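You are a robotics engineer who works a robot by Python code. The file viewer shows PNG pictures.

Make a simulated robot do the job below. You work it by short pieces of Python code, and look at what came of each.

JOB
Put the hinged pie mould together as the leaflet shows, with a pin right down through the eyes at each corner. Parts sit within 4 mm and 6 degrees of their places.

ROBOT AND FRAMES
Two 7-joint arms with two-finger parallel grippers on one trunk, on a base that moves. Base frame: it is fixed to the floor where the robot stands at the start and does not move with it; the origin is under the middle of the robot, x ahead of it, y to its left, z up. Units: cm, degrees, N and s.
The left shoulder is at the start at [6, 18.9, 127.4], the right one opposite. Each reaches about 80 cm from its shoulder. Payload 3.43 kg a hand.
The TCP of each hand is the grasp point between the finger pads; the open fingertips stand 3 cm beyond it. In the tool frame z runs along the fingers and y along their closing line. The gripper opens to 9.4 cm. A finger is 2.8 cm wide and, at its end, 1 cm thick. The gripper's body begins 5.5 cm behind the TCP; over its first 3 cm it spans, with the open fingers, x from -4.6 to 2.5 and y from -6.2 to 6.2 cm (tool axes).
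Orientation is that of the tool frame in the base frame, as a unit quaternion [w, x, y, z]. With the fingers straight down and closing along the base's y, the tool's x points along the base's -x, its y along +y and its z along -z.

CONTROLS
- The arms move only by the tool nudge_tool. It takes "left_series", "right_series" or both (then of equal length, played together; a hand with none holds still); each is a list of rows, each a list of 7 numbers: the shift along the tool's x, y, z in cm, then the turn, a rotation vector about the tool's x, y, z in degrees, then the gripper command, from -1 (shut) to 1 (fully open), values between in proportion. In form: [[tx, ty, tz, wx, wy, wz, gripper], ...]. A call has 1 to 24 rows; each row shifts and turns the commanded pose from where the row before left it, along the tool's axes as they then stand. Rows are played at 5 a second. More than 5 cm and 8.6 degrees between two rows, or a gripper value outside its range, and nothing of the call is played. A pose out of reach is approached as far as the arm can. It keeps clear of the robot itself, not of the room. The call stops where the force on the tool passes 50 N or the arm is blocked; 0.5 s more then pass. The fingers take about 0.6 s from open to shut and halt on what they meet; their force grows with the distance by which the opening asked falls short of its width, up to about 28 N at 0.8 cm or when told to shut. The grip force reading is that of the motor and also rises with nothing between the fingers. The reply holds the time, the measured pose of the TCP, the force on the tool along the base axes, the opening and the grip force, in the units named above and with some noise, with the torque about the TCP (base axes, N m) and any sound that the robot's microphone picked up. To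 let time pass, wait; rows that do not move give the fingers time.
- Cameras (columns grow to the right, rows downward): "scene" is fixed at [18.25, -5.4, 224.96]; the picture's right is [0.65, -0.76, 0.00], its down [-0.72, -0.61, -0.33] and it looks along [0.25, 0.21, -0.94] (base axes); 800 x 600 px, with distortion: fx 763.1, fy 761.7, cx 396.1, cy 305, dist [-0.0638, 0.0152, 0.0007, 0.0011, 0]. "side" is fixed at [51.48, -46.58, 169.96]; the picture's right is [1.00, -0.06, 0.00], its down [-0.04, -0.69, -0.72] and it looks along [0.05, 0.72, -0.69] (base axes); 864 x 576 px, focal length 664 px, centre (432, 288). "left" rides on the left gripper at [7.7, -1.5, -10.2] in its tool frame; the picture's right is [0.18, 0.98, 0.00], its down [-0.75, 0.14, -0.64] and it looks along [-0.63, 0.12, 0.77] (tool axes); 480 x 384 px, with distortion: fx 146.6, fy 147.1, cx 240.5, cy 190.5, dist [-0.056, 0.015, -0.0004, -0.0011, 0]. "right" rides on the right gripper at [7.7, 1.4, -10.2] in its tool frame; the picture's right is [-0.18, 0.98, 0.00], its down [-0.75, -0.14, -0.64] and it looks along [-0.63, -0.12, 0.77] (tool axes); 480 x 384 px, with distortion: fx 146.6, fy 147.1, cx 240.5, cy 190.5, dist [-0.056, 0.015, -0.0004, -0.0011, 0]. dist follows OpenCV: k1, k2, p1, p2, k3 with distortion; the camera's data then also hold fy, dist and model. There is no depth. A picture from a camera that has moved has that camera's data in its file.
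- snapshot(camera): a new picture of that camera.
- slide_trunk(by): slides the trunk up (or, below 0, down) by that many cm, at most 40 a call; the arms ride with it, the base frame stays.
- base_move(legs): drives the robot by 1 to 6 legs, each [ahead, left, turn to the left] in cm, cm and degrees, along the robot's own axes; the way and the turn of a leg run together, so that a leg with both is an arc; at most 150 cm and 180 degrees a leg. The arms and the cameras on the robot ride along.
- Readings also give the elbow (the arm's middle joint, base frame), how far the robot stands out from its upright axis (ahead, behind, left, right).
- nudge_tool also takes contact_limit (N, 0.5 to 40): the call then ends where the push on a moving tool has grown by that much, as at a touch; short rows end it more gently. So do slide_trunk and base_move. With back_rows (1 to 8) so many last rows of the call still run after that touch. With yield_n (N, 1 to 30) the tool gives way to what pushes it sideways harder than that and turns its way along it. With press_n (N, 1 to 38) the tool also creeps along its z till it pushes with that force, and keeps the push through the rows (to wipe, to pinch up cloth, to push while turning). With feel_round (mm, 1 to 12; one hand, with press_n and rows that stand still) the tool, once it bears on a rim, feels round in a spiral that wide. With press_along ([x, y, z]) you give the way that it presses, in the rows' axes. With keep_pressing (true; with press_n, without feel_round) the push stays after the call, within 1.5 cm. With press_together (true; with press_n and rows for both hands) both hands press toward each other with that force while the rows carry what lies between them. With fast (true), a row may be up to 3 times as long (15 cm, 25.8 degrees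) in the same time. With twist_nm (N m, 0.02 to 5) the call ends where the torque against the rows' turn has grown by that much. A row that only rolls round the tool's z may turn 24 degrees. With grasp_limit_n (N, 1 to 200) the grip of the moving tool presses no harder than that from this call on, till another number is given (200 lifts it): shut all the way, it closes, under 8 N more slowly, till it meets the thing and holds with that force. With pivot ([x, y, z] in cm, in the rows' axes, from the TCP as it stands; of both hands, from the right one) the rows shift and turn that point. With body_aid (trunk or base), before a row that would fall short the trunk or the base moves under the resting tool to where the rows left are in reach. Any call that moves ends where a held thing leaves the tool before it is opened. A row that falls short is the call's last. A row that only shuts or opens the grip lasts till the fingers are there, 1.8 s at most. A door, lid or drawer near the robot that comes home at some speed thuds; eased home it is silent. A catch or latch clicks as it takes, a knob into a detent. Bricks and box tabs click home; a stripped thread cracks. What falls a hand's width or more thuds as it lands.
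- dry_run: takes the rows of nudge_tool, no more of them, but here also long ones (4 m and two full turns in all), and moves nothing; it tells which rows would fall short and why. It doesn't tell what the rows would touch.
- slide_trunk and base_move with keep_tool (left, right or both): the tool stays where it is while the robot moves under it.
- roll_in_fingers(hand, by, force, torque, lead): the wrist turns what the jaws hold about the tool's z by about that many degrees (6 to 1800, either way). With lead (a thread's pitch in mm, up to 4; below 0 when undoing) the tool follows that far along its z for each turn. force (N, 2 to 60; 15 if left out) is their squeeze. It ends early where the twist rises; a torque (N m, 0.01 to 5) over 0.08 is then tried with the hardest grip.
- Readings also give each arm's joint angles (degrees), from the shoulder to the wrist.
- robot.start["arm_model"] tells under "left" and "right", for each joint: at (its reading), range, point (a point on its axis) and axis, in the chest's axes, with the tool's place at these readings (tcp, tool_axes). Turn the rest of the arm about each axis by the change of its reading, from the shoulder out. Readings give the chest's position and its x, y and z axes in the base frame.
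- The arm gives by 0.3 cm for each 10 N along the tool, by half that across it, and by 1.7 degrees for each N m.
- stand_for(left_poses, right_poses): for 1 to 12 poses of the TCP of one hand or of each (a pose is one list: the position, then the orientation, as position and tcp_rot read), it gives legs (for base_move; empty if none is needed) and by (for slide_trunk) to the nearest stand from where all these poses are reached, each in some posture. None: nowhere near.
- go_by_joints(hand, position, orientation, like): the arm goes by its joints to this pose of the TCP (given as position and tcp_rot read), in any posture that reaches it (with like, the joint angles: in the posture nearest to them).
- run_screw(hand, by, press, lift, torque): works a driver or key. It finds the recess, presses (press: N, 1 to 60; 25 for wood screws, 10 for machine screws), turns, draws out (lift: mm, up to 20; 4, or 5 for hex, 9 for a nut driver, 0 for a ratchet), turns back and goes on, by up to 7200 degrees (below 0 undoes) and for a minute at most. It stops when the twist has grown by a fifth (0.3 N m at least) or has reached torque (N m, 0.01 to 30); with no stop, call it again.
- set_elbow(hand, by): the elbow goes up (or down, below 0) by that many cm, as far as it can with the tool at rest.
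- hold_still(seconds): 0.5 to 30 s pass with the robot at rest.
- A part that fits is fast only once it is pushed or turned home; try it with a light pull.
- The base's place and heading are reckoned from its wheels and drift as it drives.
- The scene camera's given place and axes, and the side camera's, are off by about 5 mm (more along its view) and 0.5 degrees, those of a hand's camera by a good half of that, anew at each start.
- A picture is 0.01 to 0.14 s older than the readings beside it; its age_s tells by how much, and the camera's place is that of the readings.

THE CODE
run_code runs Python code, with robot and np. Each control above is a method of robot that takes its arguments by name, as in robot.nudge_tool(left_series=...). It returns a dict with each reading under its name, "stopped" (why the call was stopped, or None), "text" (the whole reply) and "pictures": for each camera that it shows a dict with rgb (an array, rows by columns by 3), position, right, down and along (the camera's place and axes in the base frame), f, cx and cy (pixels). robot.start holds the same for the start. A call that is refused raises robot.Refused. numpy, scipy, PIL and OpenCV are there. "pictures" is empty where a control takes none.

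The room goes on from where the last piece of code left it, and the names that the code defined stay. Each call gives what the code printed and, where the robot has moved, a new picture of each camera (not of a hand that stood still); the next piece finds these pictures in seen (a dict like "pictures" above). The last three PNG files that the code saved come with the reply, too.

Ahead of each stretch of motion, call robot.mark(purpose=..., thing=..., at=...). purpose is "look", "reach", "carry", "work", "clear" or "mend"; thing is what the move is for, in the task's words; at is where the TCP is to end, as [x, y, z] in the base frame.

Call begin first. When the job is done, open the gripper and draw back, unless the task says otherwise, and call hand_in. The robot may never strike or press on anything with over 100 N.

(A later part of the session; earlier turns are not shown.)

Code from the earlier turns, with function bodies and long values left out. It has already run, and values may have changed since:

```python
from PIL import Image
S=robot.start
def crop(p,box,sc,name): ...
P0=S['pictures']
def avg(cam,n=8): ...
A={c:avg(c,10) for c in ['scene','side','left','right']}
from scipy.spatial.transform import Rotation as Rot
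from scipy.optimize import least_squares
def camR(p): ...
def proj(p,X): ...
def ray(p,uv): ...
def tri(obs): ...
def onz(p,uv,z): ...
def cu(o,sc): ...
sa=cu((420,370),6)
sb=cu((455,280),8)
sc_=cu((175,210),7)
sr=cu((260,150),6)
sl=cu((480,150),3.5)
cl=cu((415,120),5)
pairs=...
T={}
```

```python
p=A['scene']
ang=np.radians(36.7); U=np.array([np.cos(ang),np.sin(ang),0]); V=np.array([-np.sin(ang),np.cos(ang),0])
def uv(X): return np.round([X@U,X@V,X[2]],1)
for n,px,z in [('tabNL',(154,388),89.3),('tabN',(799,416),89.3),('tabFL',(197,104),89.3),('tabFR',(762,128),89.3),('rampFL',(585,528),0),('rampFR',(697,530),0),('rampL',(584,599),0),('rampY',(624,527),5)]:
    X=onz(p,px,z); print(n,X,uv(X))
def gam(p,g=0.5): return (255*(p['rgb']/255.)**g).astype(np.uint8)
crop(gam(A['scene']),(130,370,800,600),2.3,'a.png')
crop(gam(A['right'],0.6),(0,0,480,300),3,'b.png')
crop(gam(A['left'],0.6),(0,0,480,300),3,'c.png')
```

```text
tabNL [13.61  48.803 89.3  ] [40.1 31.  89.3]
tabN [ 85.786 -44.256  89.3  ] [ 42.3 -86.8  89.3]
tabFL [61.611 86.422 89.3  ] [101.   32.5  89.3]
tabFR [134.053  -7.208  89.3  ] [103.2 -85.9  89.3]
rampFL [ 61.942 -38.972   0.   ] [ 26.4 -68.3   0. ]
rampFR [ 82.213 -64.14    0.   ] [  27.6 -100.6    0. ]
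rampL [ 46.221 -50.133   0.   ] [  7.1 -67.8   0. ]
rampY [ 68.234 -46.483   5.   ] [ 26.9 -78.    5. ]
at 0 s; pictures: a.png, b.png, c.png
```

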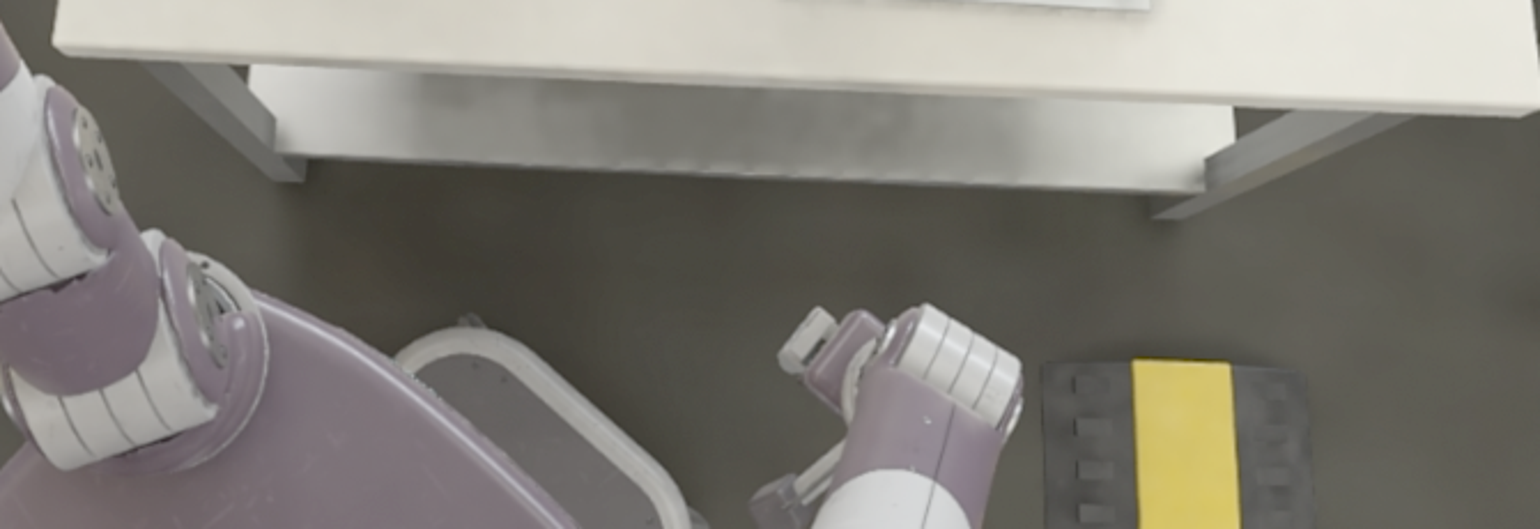

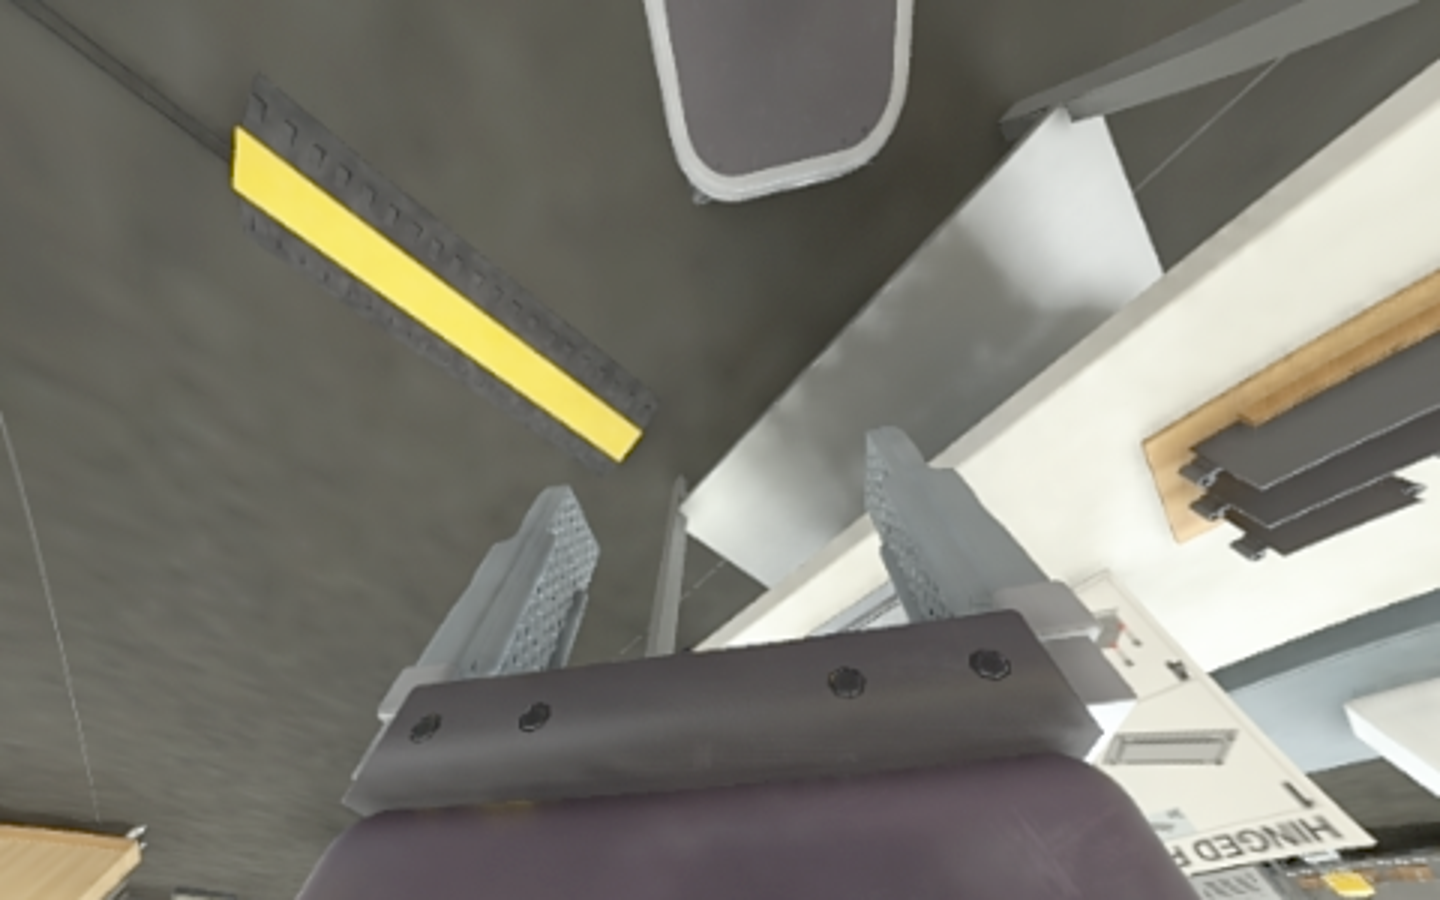

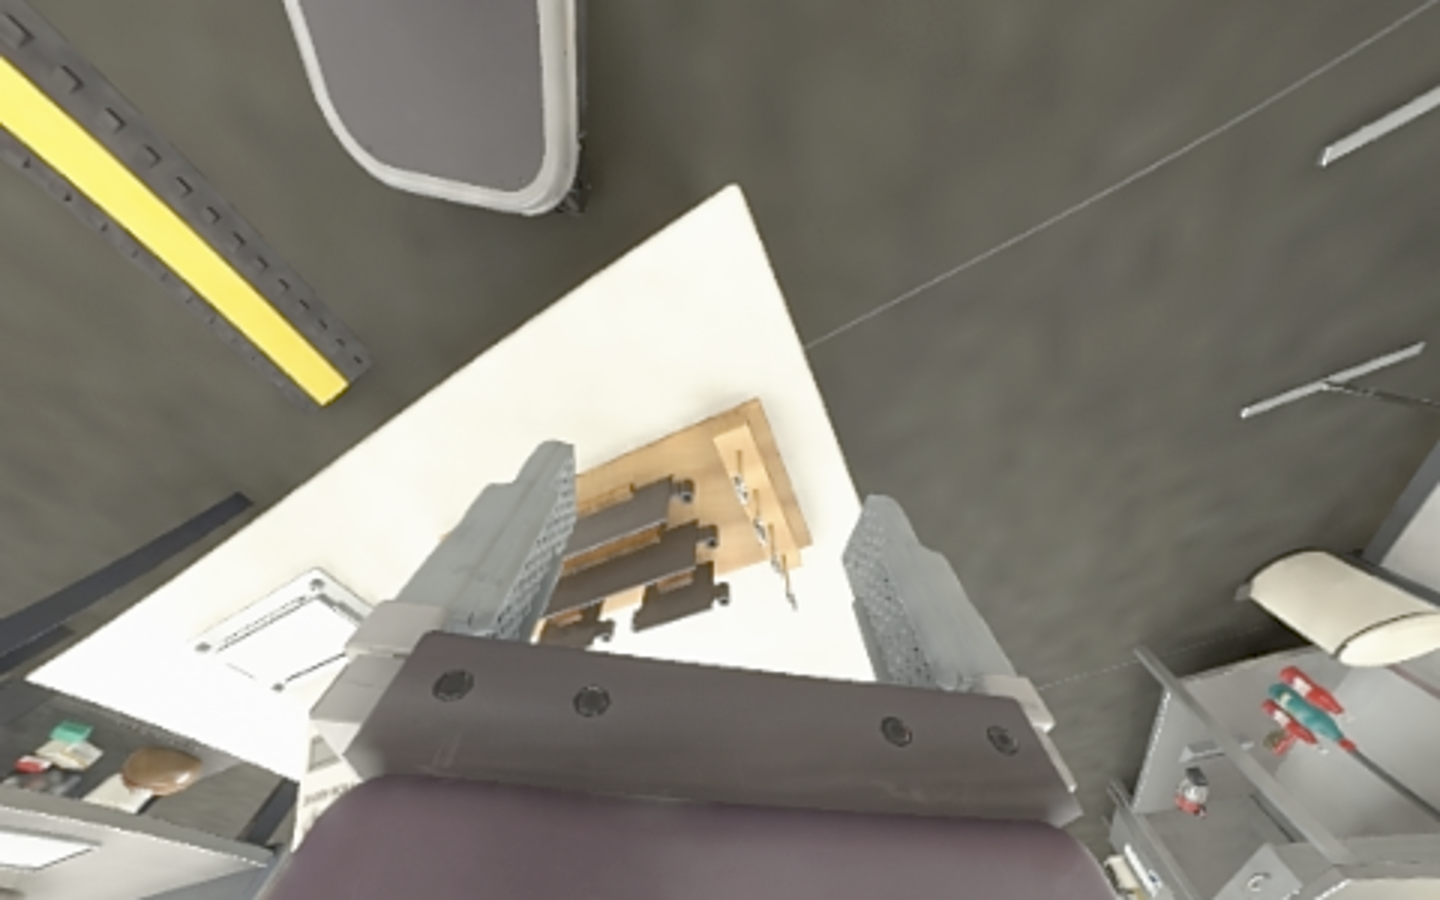

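```python
a_=cu((130,370),2.3); b_=cu((0,0),3)
for n,obs in {'legR':[(A['scene'],a_(1152,217)),(A['right'],b_(681,476))],'legL':[(A['scene'],a_(304,181)),(A['right'],b_(1000,122))],
 'shelfR':[(A['scene'],a_(1204,190)),(A['right'],b_(682,507))],'shelfL':[(A['scene'],a_(276,153)),(A['right'],b_(1058,108))],
 'baseFL':[(A['scene'],a_(470,328)),(A['right'],b_(885,143)),(A['left'],b_(556,205))],
 'wheelFL':[(A['scene'],a_(470,316)),(A['left'],b_(580,210))]}.items():
    X,e=tri(obs); print(n,X,uv(X),e)
for px in [(700,203),(695,190),(725,201),(800,187),(860,168),(900,115),(912,30),(660,80)]:
    print(px,onz(A['right'],b_(*px),8),onz(A['right'],b_(*px),25))
AM=S['arm_model']
def fk(hand,q):
    m=AM[hand]; R=np.eye(3); t=np.zeros(3); pts=[]
    for i in range(7):
        p=np.array(m['point'][i]); a=np.array(m['axis'][i]); a=a/np.linalg.norm(a)
        pts.append(R@p+t)
        Ri=Rot.from_rotvec(a*np.radians(q[i]-m['at'][i])).as_matrix()
        t=R@(p-Ri@p)+t; R=R@Ri
    return R@np.array(m['tcp'])+t, R@np.array(m['tool_axes']).T, np.array(pts)
for q in [[0,90,0,2,0,0,0],[0,90,-26,2,0,0,0],[0,80,-26,20,0,0,0],[0,70,-26,30,0,0,0],[0,70,-26,30,0,-90,0],[0,60,-26,60,0,-60,0]]:
    p,R,pts=fk('left',q); print(q,p,R[:,2],pts[3],pts[5],np.linalg.norm(pts[5]-pts[1]))
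```

```text
legR [ 82.013 -36.772  11.218] [ 43.8 -78.5  11.2] [array([-0.58, -0.7 ]), array([-0.28, -0.  ])]
legL [18.992 46.47   1.586] [43.  25.9  1.6] [array([ 0.48, -0.74]), array([ 0.01, -0.54])]
shelfR [ 84.667 -36.962  24.163] [ 45.8 -80.2  24.2] [array([-2.66, -2.89]), array([-1.2 ,  0.03])]
shelfL [19.467 46.68  21.221] [43.5 25.8 21.2] [array([ 1.17, -1.68]), array([ 0.17, -1.46])]
baseFL [19.442 16.943 20.803] [25.7  2.  20.8] [array([-0.56, -3.57]), array([-0.87,  0.78]), array([-0.6 , -1.89])]
wheelFL [20.347 18.547  8.104] [27.4  2.7  8.1] [array([ 0.86, -1.2 ]), array([-0.06, -0.78])]
(700, 203) [ 21.388 -17.642   8.   ] [ 21.748 -17.054  25.   ]
(695, 190) [ 19.067 -18.21    8.   ] [ 19.756 -17.542  25.   ]
(725, 201) [ 22.037 -12.331   8.   ] [ 22.305 -12.495  25.   ]
(800, 187) [22.56   3.613  8.   ] [22.754  1.191 25.   ]
(860, 168) [21.649 16.1    8.   ] [21.972 11.908 25.   ]
(900, 115) [15.045 23.842  8.   ] [16.304 18.554 25.   ]
(912, 30) [ 4.488 25.221  8.   ] [ 7.242 19.738 25.   ]
(660, 80) [  2.095 -21.117   8.   ] [  5.188 -20.037  25.   ]
[0, 90, 0, 2, 0, 0, 0] [85.316 18.757 -1.572] [ 0.999 -0.    -0.034] [37.676 18.772 -3.395] [64.829 18.765 -0.863] 58.91383386611304
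[0, 90, -26, 2, 0, 0, 0] [79.609 18.729 26.438] [ 0.913 -0.     0.407] [37.589 18.764  3.916] [60.884 18.746 18.094] 57.844965660781284
[0, 80, -26, 20, 0, 0, 0] [81.184 18.73  25.811] [ 0.961 -0.     0.276] [36.439 18.759  9.357] [61.48  18.743 20.155] 59.07998822888106
[0, 70, -26, 30, 0, 0, 0] [79.106 18.724 30.969] [ 0.961 -0.     0.276] [34.361 18.754 14.515] [59.402 18.738 25.313] 59.1419200671428
[0, 70, -26, 30, 0, -90, 0] [53.745 18.714 45.017] [-0.276 -0.001  0.961] [34.361 18.754 14.515] [59.402 18.738 25.313] 59.1419200671428
[0, 60, -26, 60, 0, -60, 0] [70.101 18.721 37.814] [ 0.559 -0.001  0.829] [31.419 18.749 19.233] [58.643 18.743 20.816] 56.65909387834002
at 0 s; pictures: none, as the robot has not moved
```

```python
def Ryaw(yaw): return Rot.from_euler('z',yaw,degrees=True).as_matrix()@np.diag([-1.,1,-1])
def ik(pos,yaw,base,dz,q3=0):
    Rb=Rot.from_euler('z',base[2],degrees=True).as_matrix(); o=np.array([base[0],base[1],127.4+dz])
    pc=Rb.T@(np.array(pos)-o); Rc=Rb.T@Ryaw(yaw)
    rg=np.array(AM['left']['range']); q1=np.degrees(np.arctan2(pc[1]-18.8,pc[0]-5.9))
    q0=np.clip([q1,50,0,90,0,40,((yaw-base[2]-q1)+180)%360-180],rg[:,0]+1,rg[:,1]-1)
    def f(q):
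        p,R,_=fk('left',q); return np.r_[p-pc,Rot.from_matrix(R@Rc.T).as_rotvec()*57,(q[2]-q3)*0.003]
    r=least_squares(f,q0,bounds=(rg[:,0],rg[:,1])); return r.x.round(0),np.abs(r.fun[:6]).max().round(2)
base=(19.7,-5.5,-25)
for dz in (0,8):
    print(dz)
    for n,pos,yaw in [('L1',(42.5,37.5,98),-56),('L1up',(42.5,37.5,110),-56),('L2',(47,40.4,98),124),('pin1',(31,52.7,101),34),('pin4',(41,59.2,101),34),('pin4u',(41,59.2,111),34),('FR',(80.7,-7.5,101),-53),('FRu',(80.7,-7.5,111),-53),('NL',(57,7.3,101),-53),('NLu',(57,7.3,111),-53)]:
        print(n,*ik(pos,yaw,base,dz))
th=np.radians(base[2]); Vm=np.array([[np.sin(th),-(1-np.cos(th))],[1-np.cos(th),np.sin(th)]])/th
leg=np.linalg.solve(Vm,base[:2]); print(leg)
crop(A['side'],(110,0,270,160),7,'a.png')
crop(A['side'],(0,340,240,576),5,'b.png')
```

```text
0
L1 [  97.   49.    0.  130.   -5.    0. -123.] 0.0
L1up [  97.   26.    0.  133.   -0.   21. -127.] 0.0
L2 [ 91.  51.   0. 120.  -0.   9.  58.] 0.0
pin1 [118.  54.   0.  97.  -0.  29. -59.] 0.0
pin4 [106.  63.   0.  74.  -0.  43. -47.] 0.0
pin4u [106.  51.  -0.  75.  -0.  54. -47.] 0.0
FR [  6.  62.   0.  75.   0.  42. -34.] 0.0
FRu [  6.  51.  -0.  76.   0.  53. -34.] 0.0
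NL [  21.   21.   34.  125.  123.    0. -172.] 0.0
NLu [ 21.  18.   0. 146.   0.  16. -49.] 0.0
8
L1 [  97.   65.    0.  123.    0.   -8. -128.] 0.0
L1up [  97.   41.    0.  132.   -0.    6. -127.] 0.0
L2 [ 91.  66.   0. 113.  -2.   1.  60.] 0.0
pin1 [118.  66.   0.  92.  -0.  22. -58.] 0.0
pin4 [106.  74.   0.  68.  -0.  38. -47.] 0.0
pin4u [106.  60.  -0.  75.  -0.  45. -47.] 0.0
FR [  6.  74.   0.  69.   0.  37. -34.] 0.0
FRu [  6.  60.  -0.  76.   0.  44. -34.] 0.0
NL [ 21.  60.   0. 138.  -0. -18. -49.] 0.0
NLu [  21.   26.   19.  135.  123.    0. -172.] 0.0
[20.586 -1.115]
at 0 s; pictures: a.png, b.png
```

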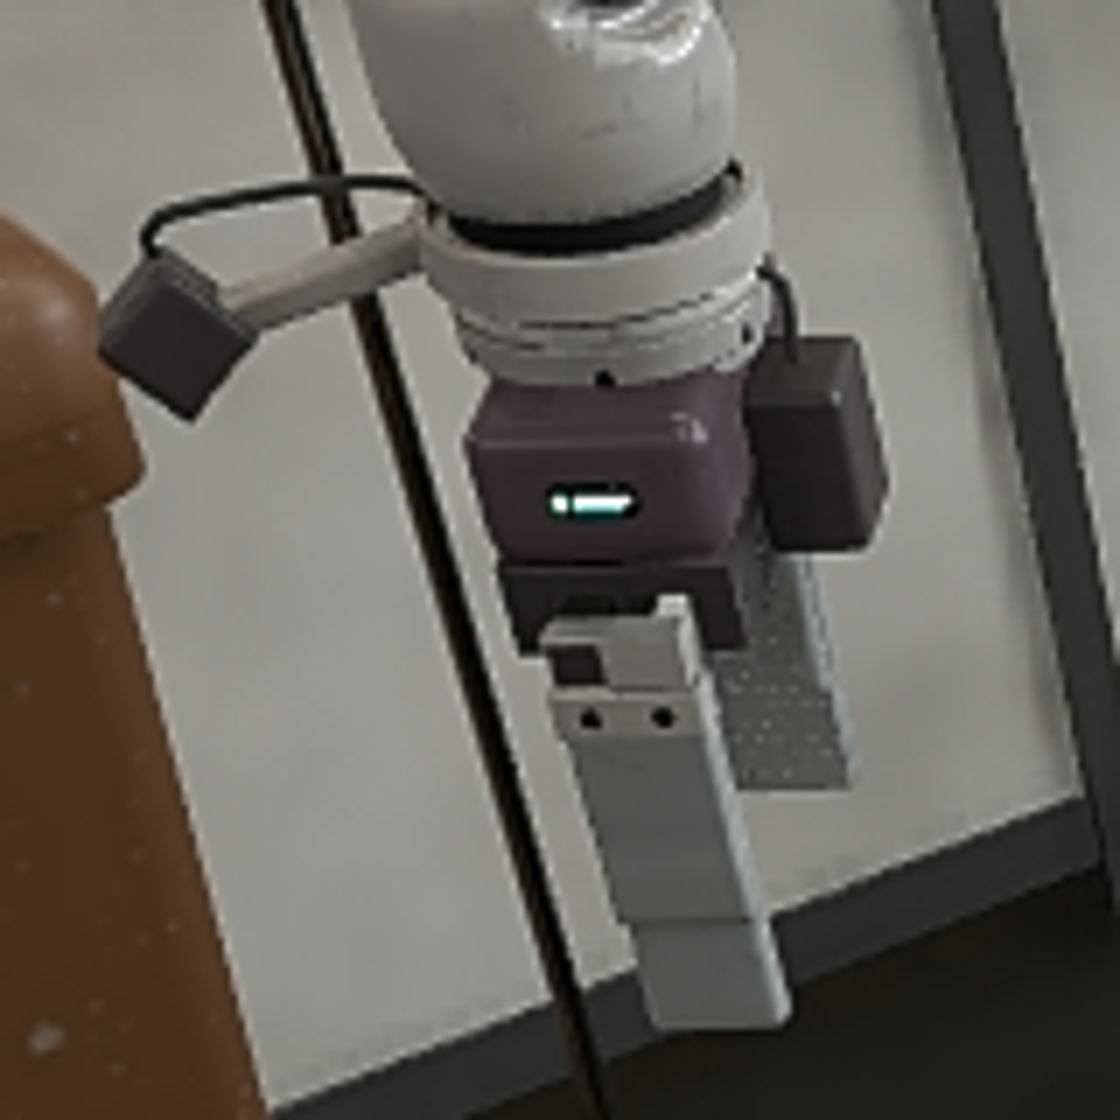

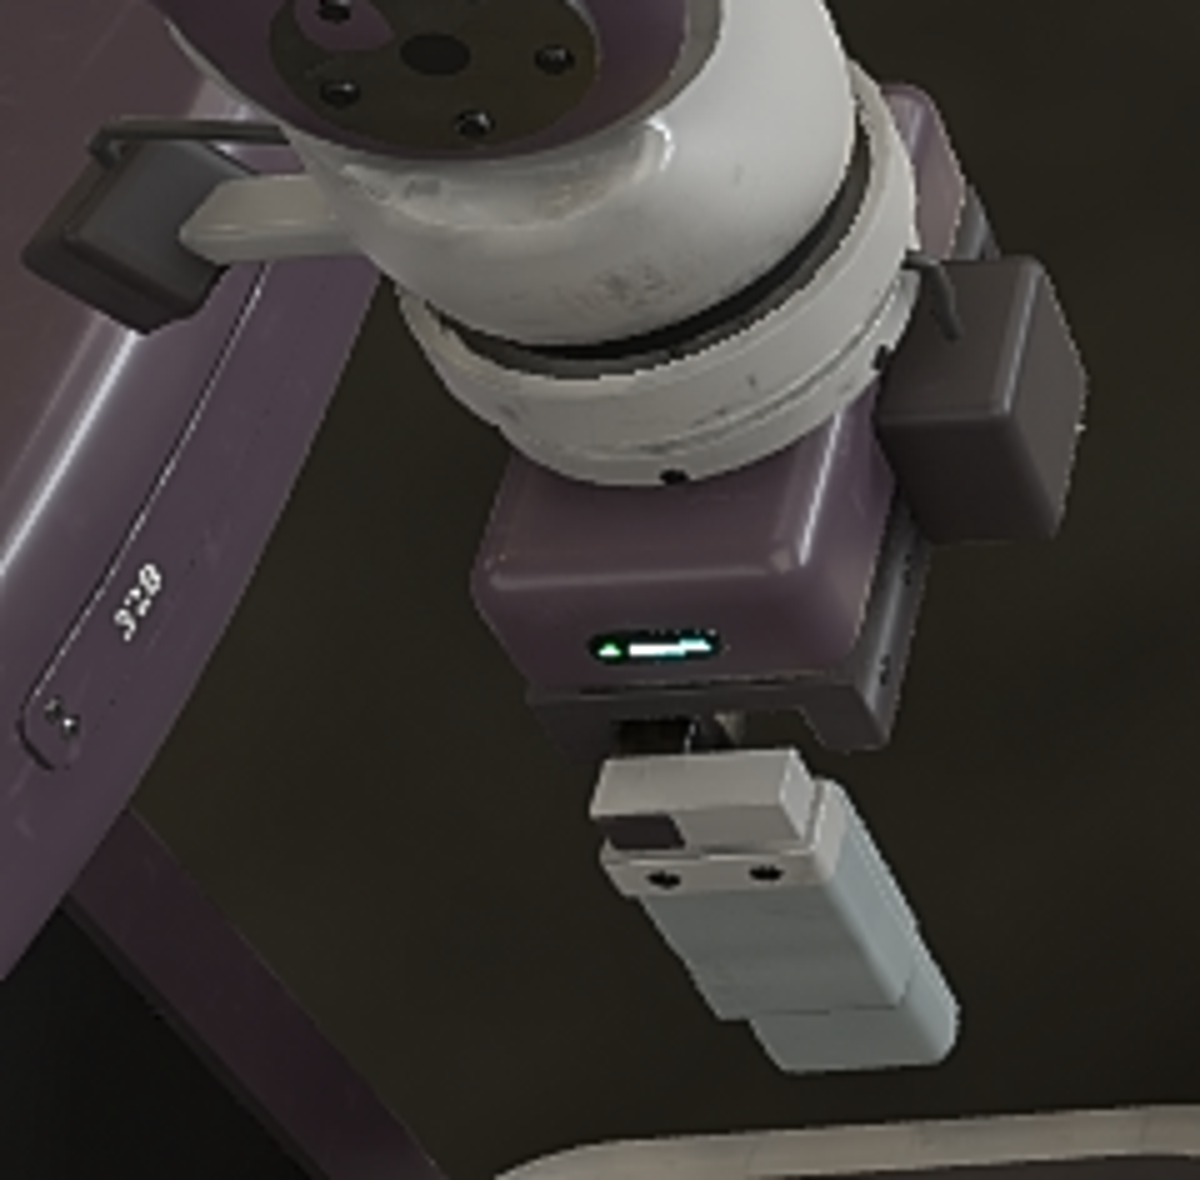

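```python
base=(18.5,-6.4,-25)
leg=np.linalg.solve(Vm,base[:2]); print(leg)
Rb=Rot.from_euler('z',-25,degrees=True).as_matrix()
end=Rb@np.array(S['left_position'])+[base[0],base[1],6]
robot.mark(purpose='reach',thing='long wall of the pie mould',at=[float(x) for x in end])
r=robot.slide_trunk(by=6); print(r['stopped'])
r=robot.base_move(legs=[[float(leg[0]),float(leg[1]),-25]])
print(r['text']); last=r
```

```text
[19.602 -2.262]
None
t: 3.5
left_position: [61.71, 28.58, 123.0]
left_tcp_rot: [-0.002, 0.218, 0.976, -0.001]
left_ft_force: [0.0, -0.2, -0.8]
left_wrist_torque: [-0.01, 0.03, -0.02]
left_opening: 9.4
left_grip_force: 0.0
left_joint angles: [60.2, 24.2, -3.8, 118.2, 0.0, 41.5, -60.1]
left_elbow: [44.39, 16.52, 161.27]
right_position: [40.97, -33.43, 123.73]
right_tcp_rot: [-0.002, 0.218, 0.976, -0.001]
right_ft_force: [0.1, -1.0, 1.1]
right_wrist_torque: [-0.02, -0.02, 0.04]
right_opening: 9.41
right_grip_force: 0.1
right_joint angles: [-8.6, -0.8, 14.3, 129.7, -0.1, 36.7, 8.6]
right_elbow: [22.6, -27.97, 163.84]
trunk travel left (down, up): [-90.7, 8.3]
robot x, y, heading: [18.39, -6.14, -25.1]
stands out: [36.5, 26.4, 56.2, 26.3]
chest position: [18.86, -6.39, 133.5]
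chest axes: [[0.9048, -0.4259, -0.002], [0.4259, 0.9048, -0.0007], [0.0021, -0.0002, 1.0]]
at 4 s; pictures: scene, right, left, side
```

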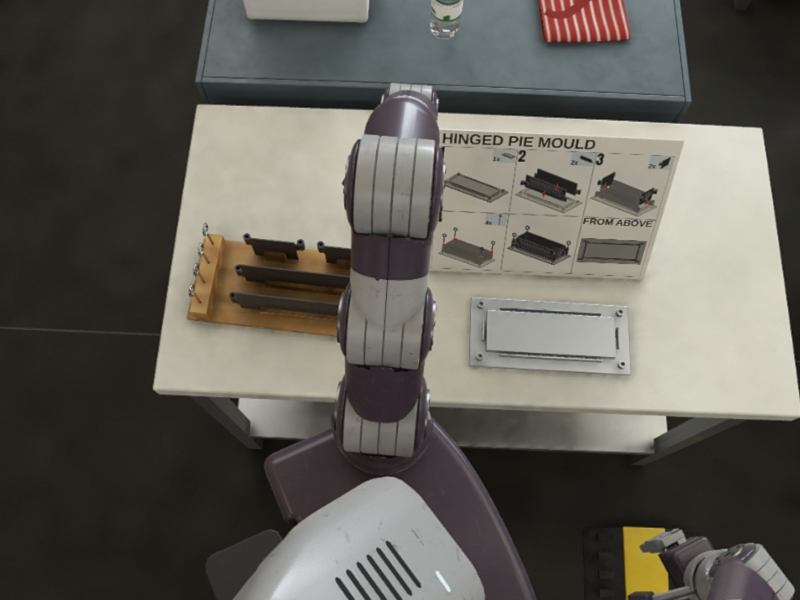

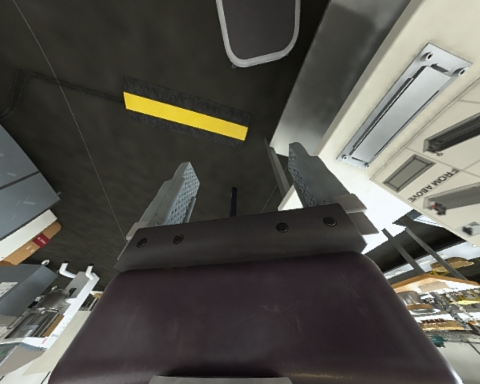

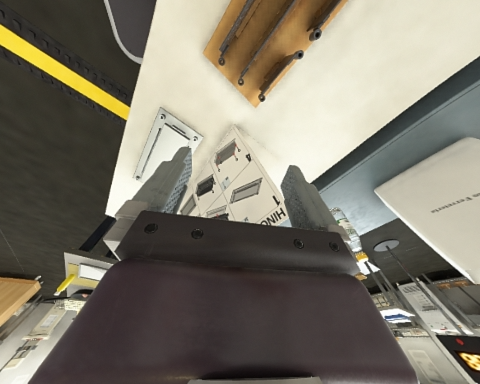

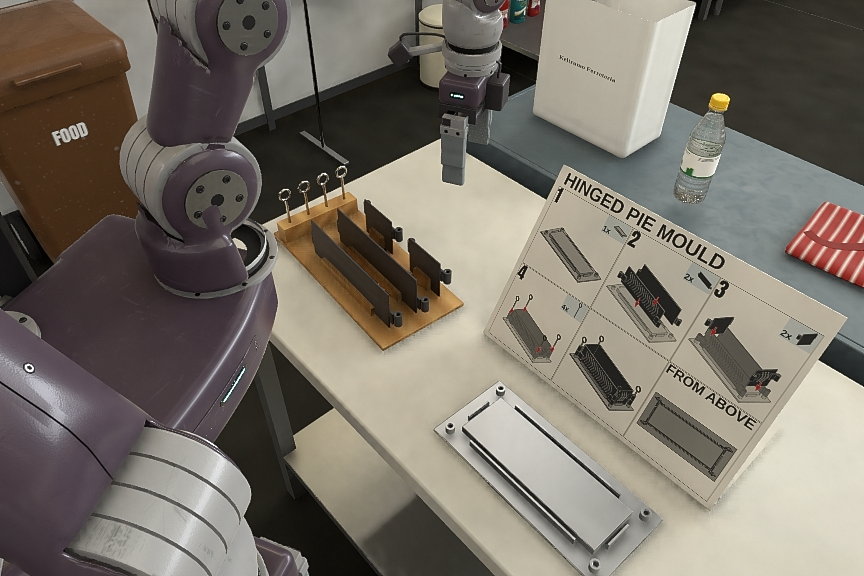

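```python
r=robot.snapshot(camera='left'); print(r.keys())
for i in range(4):
    q=robot.snapshot(camera='left')['pictures']['left']; print(q['position'],q['right'],q['along'])
def avg(cam,n=6):
    ps=[robot.snapshot(camera=cam)['pictures'][cam] for i in range(n)]
    p=dict(ps[-1]); a=np.mean([q['rgb'].astype(np.float32) for q in ps],0)
    for k in ('position','right','down','along'): p[k]=np.mean([q[k] for q in ps],0)
    p['f32']=a; p['rgb']=a.round().clip(0,255).astype(np.uint8); p['cam']=cam; return p
for c in A: A[c]['cam']=c
B={c:avg(c,8) for c in ['scene','side','left','right']}
crop(B['left'],(190,0,350,135),9,'a.png')
crop(B['left'],(120,95,220,195),12,'b.png')
crop(B['right'],(325,30,480,190),9,'c.png')
```

```text
dict_keys(['stopped', 'text', 'taken', 'pictures'])
[ 54.09  30.46 133.17] [ 0.252  0.968 -0.002] [ 0.619 -0.162 -0.769]
[ 54.09  30.46 133.17] [ 0.252  0.968 -0.002] [ 0.619 -0.162 -0.769]
[ 54.09  30.46 133.17] [ 0.252  0.968 -0.002] [ 0.619 -0.162 -0.769]
[ 54.09  30.46 133.17] [ 0.252  0.968 -0.002] [ 0.619 -0.162 -0.769]
at 4 s; pictures: a.png, b.png, c.png
```

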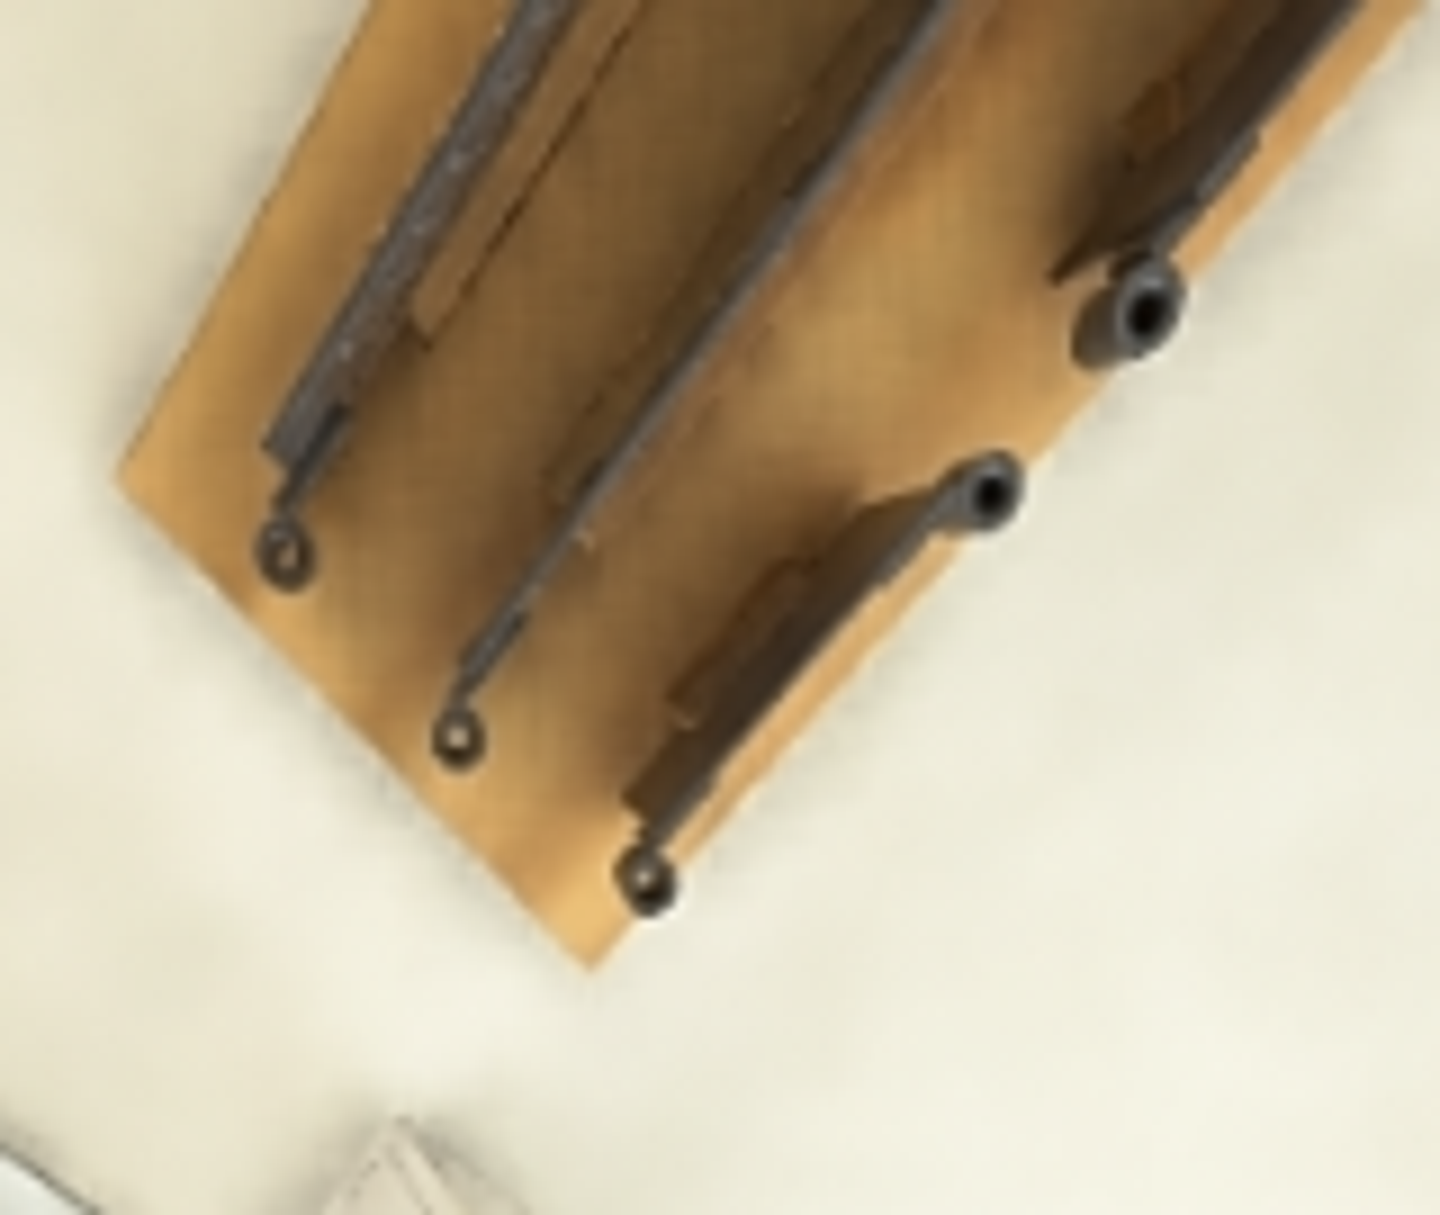

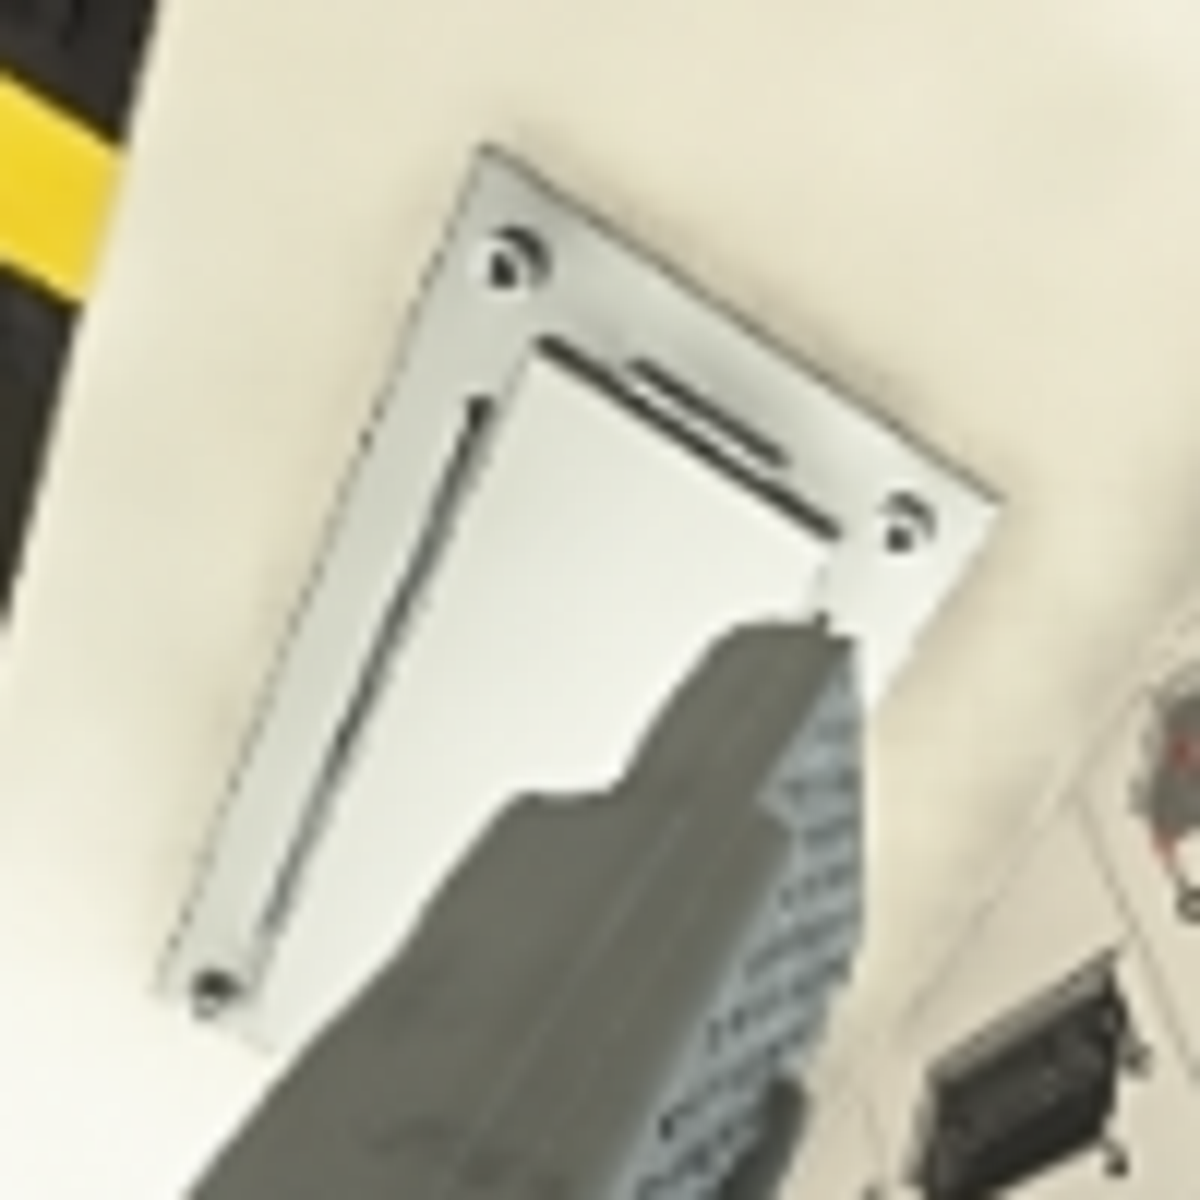

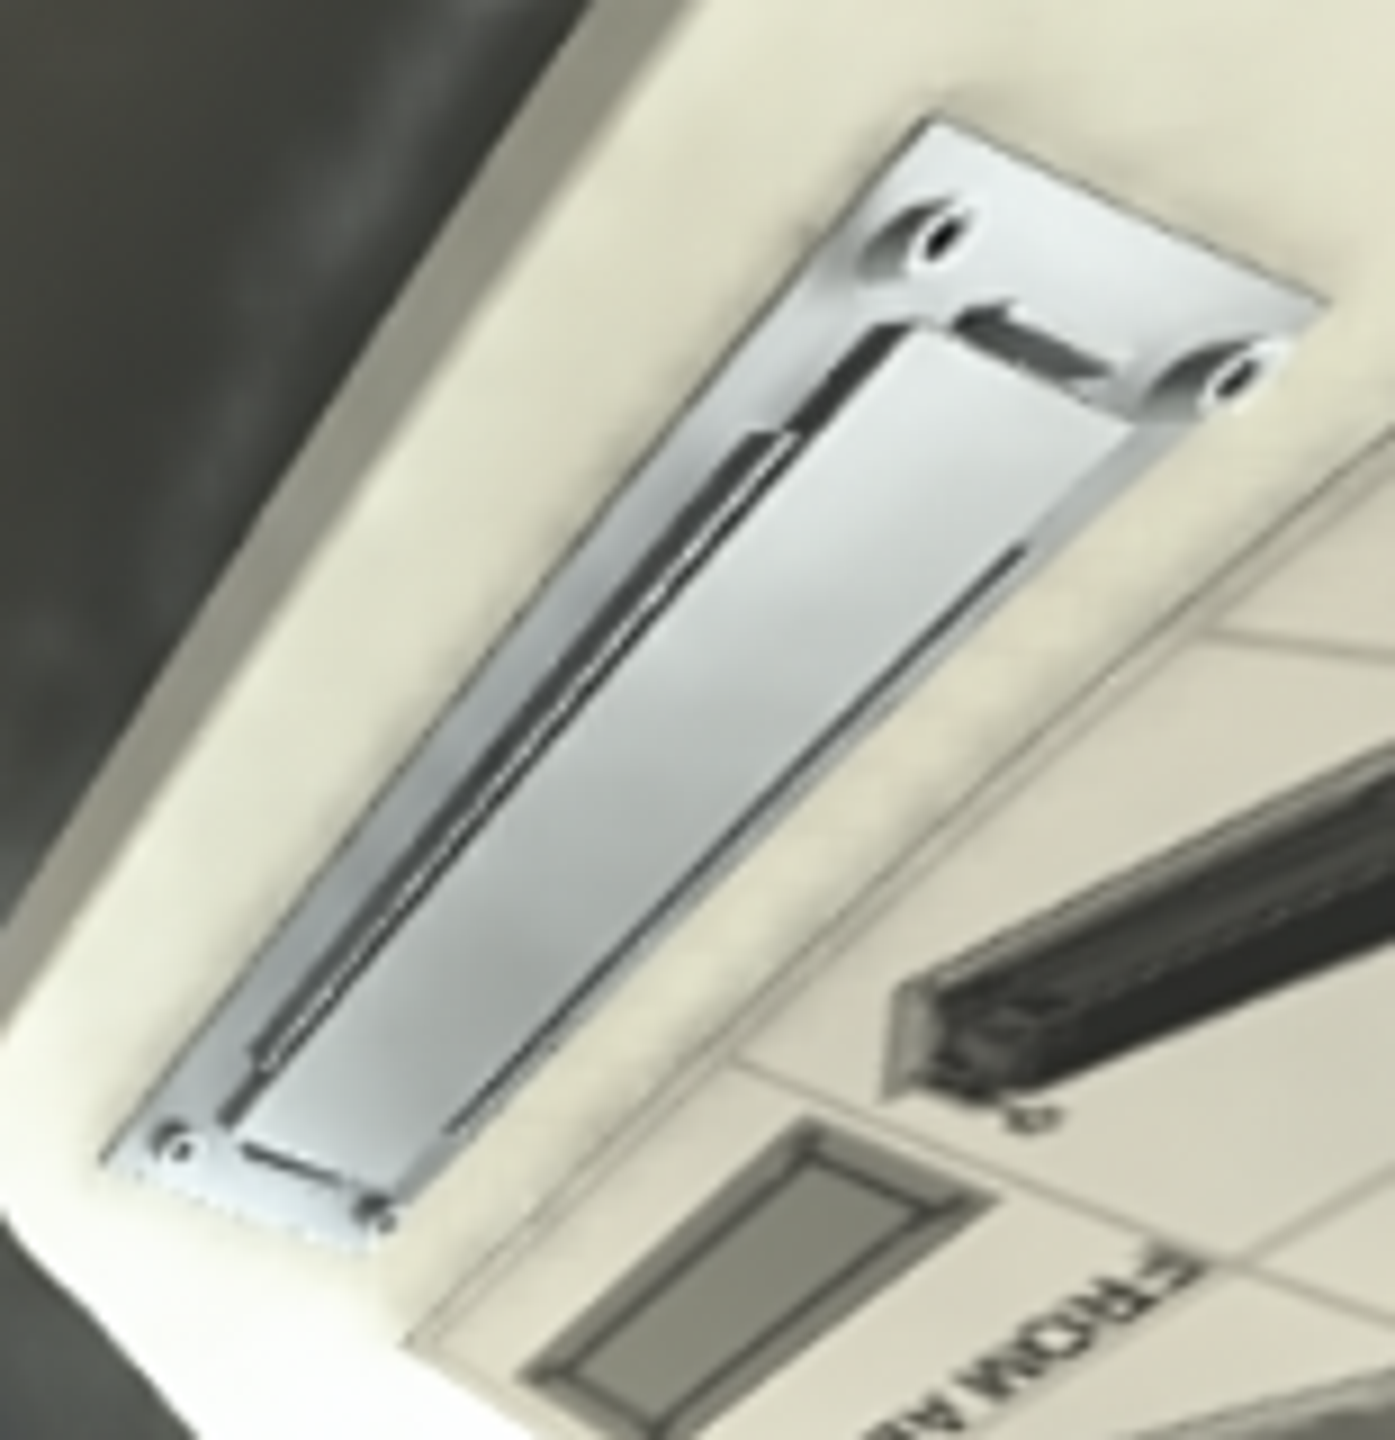

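```python
crop(B['side'],(420,80,510,195),11,'a.png')
crop(A['left'],(170,120,290,225),11,'b.png')
crop(A['side'],(425,375,545,475),13,'c.png')
```

```text
at 4 s; pictures: a.png, b.png, c.png
```

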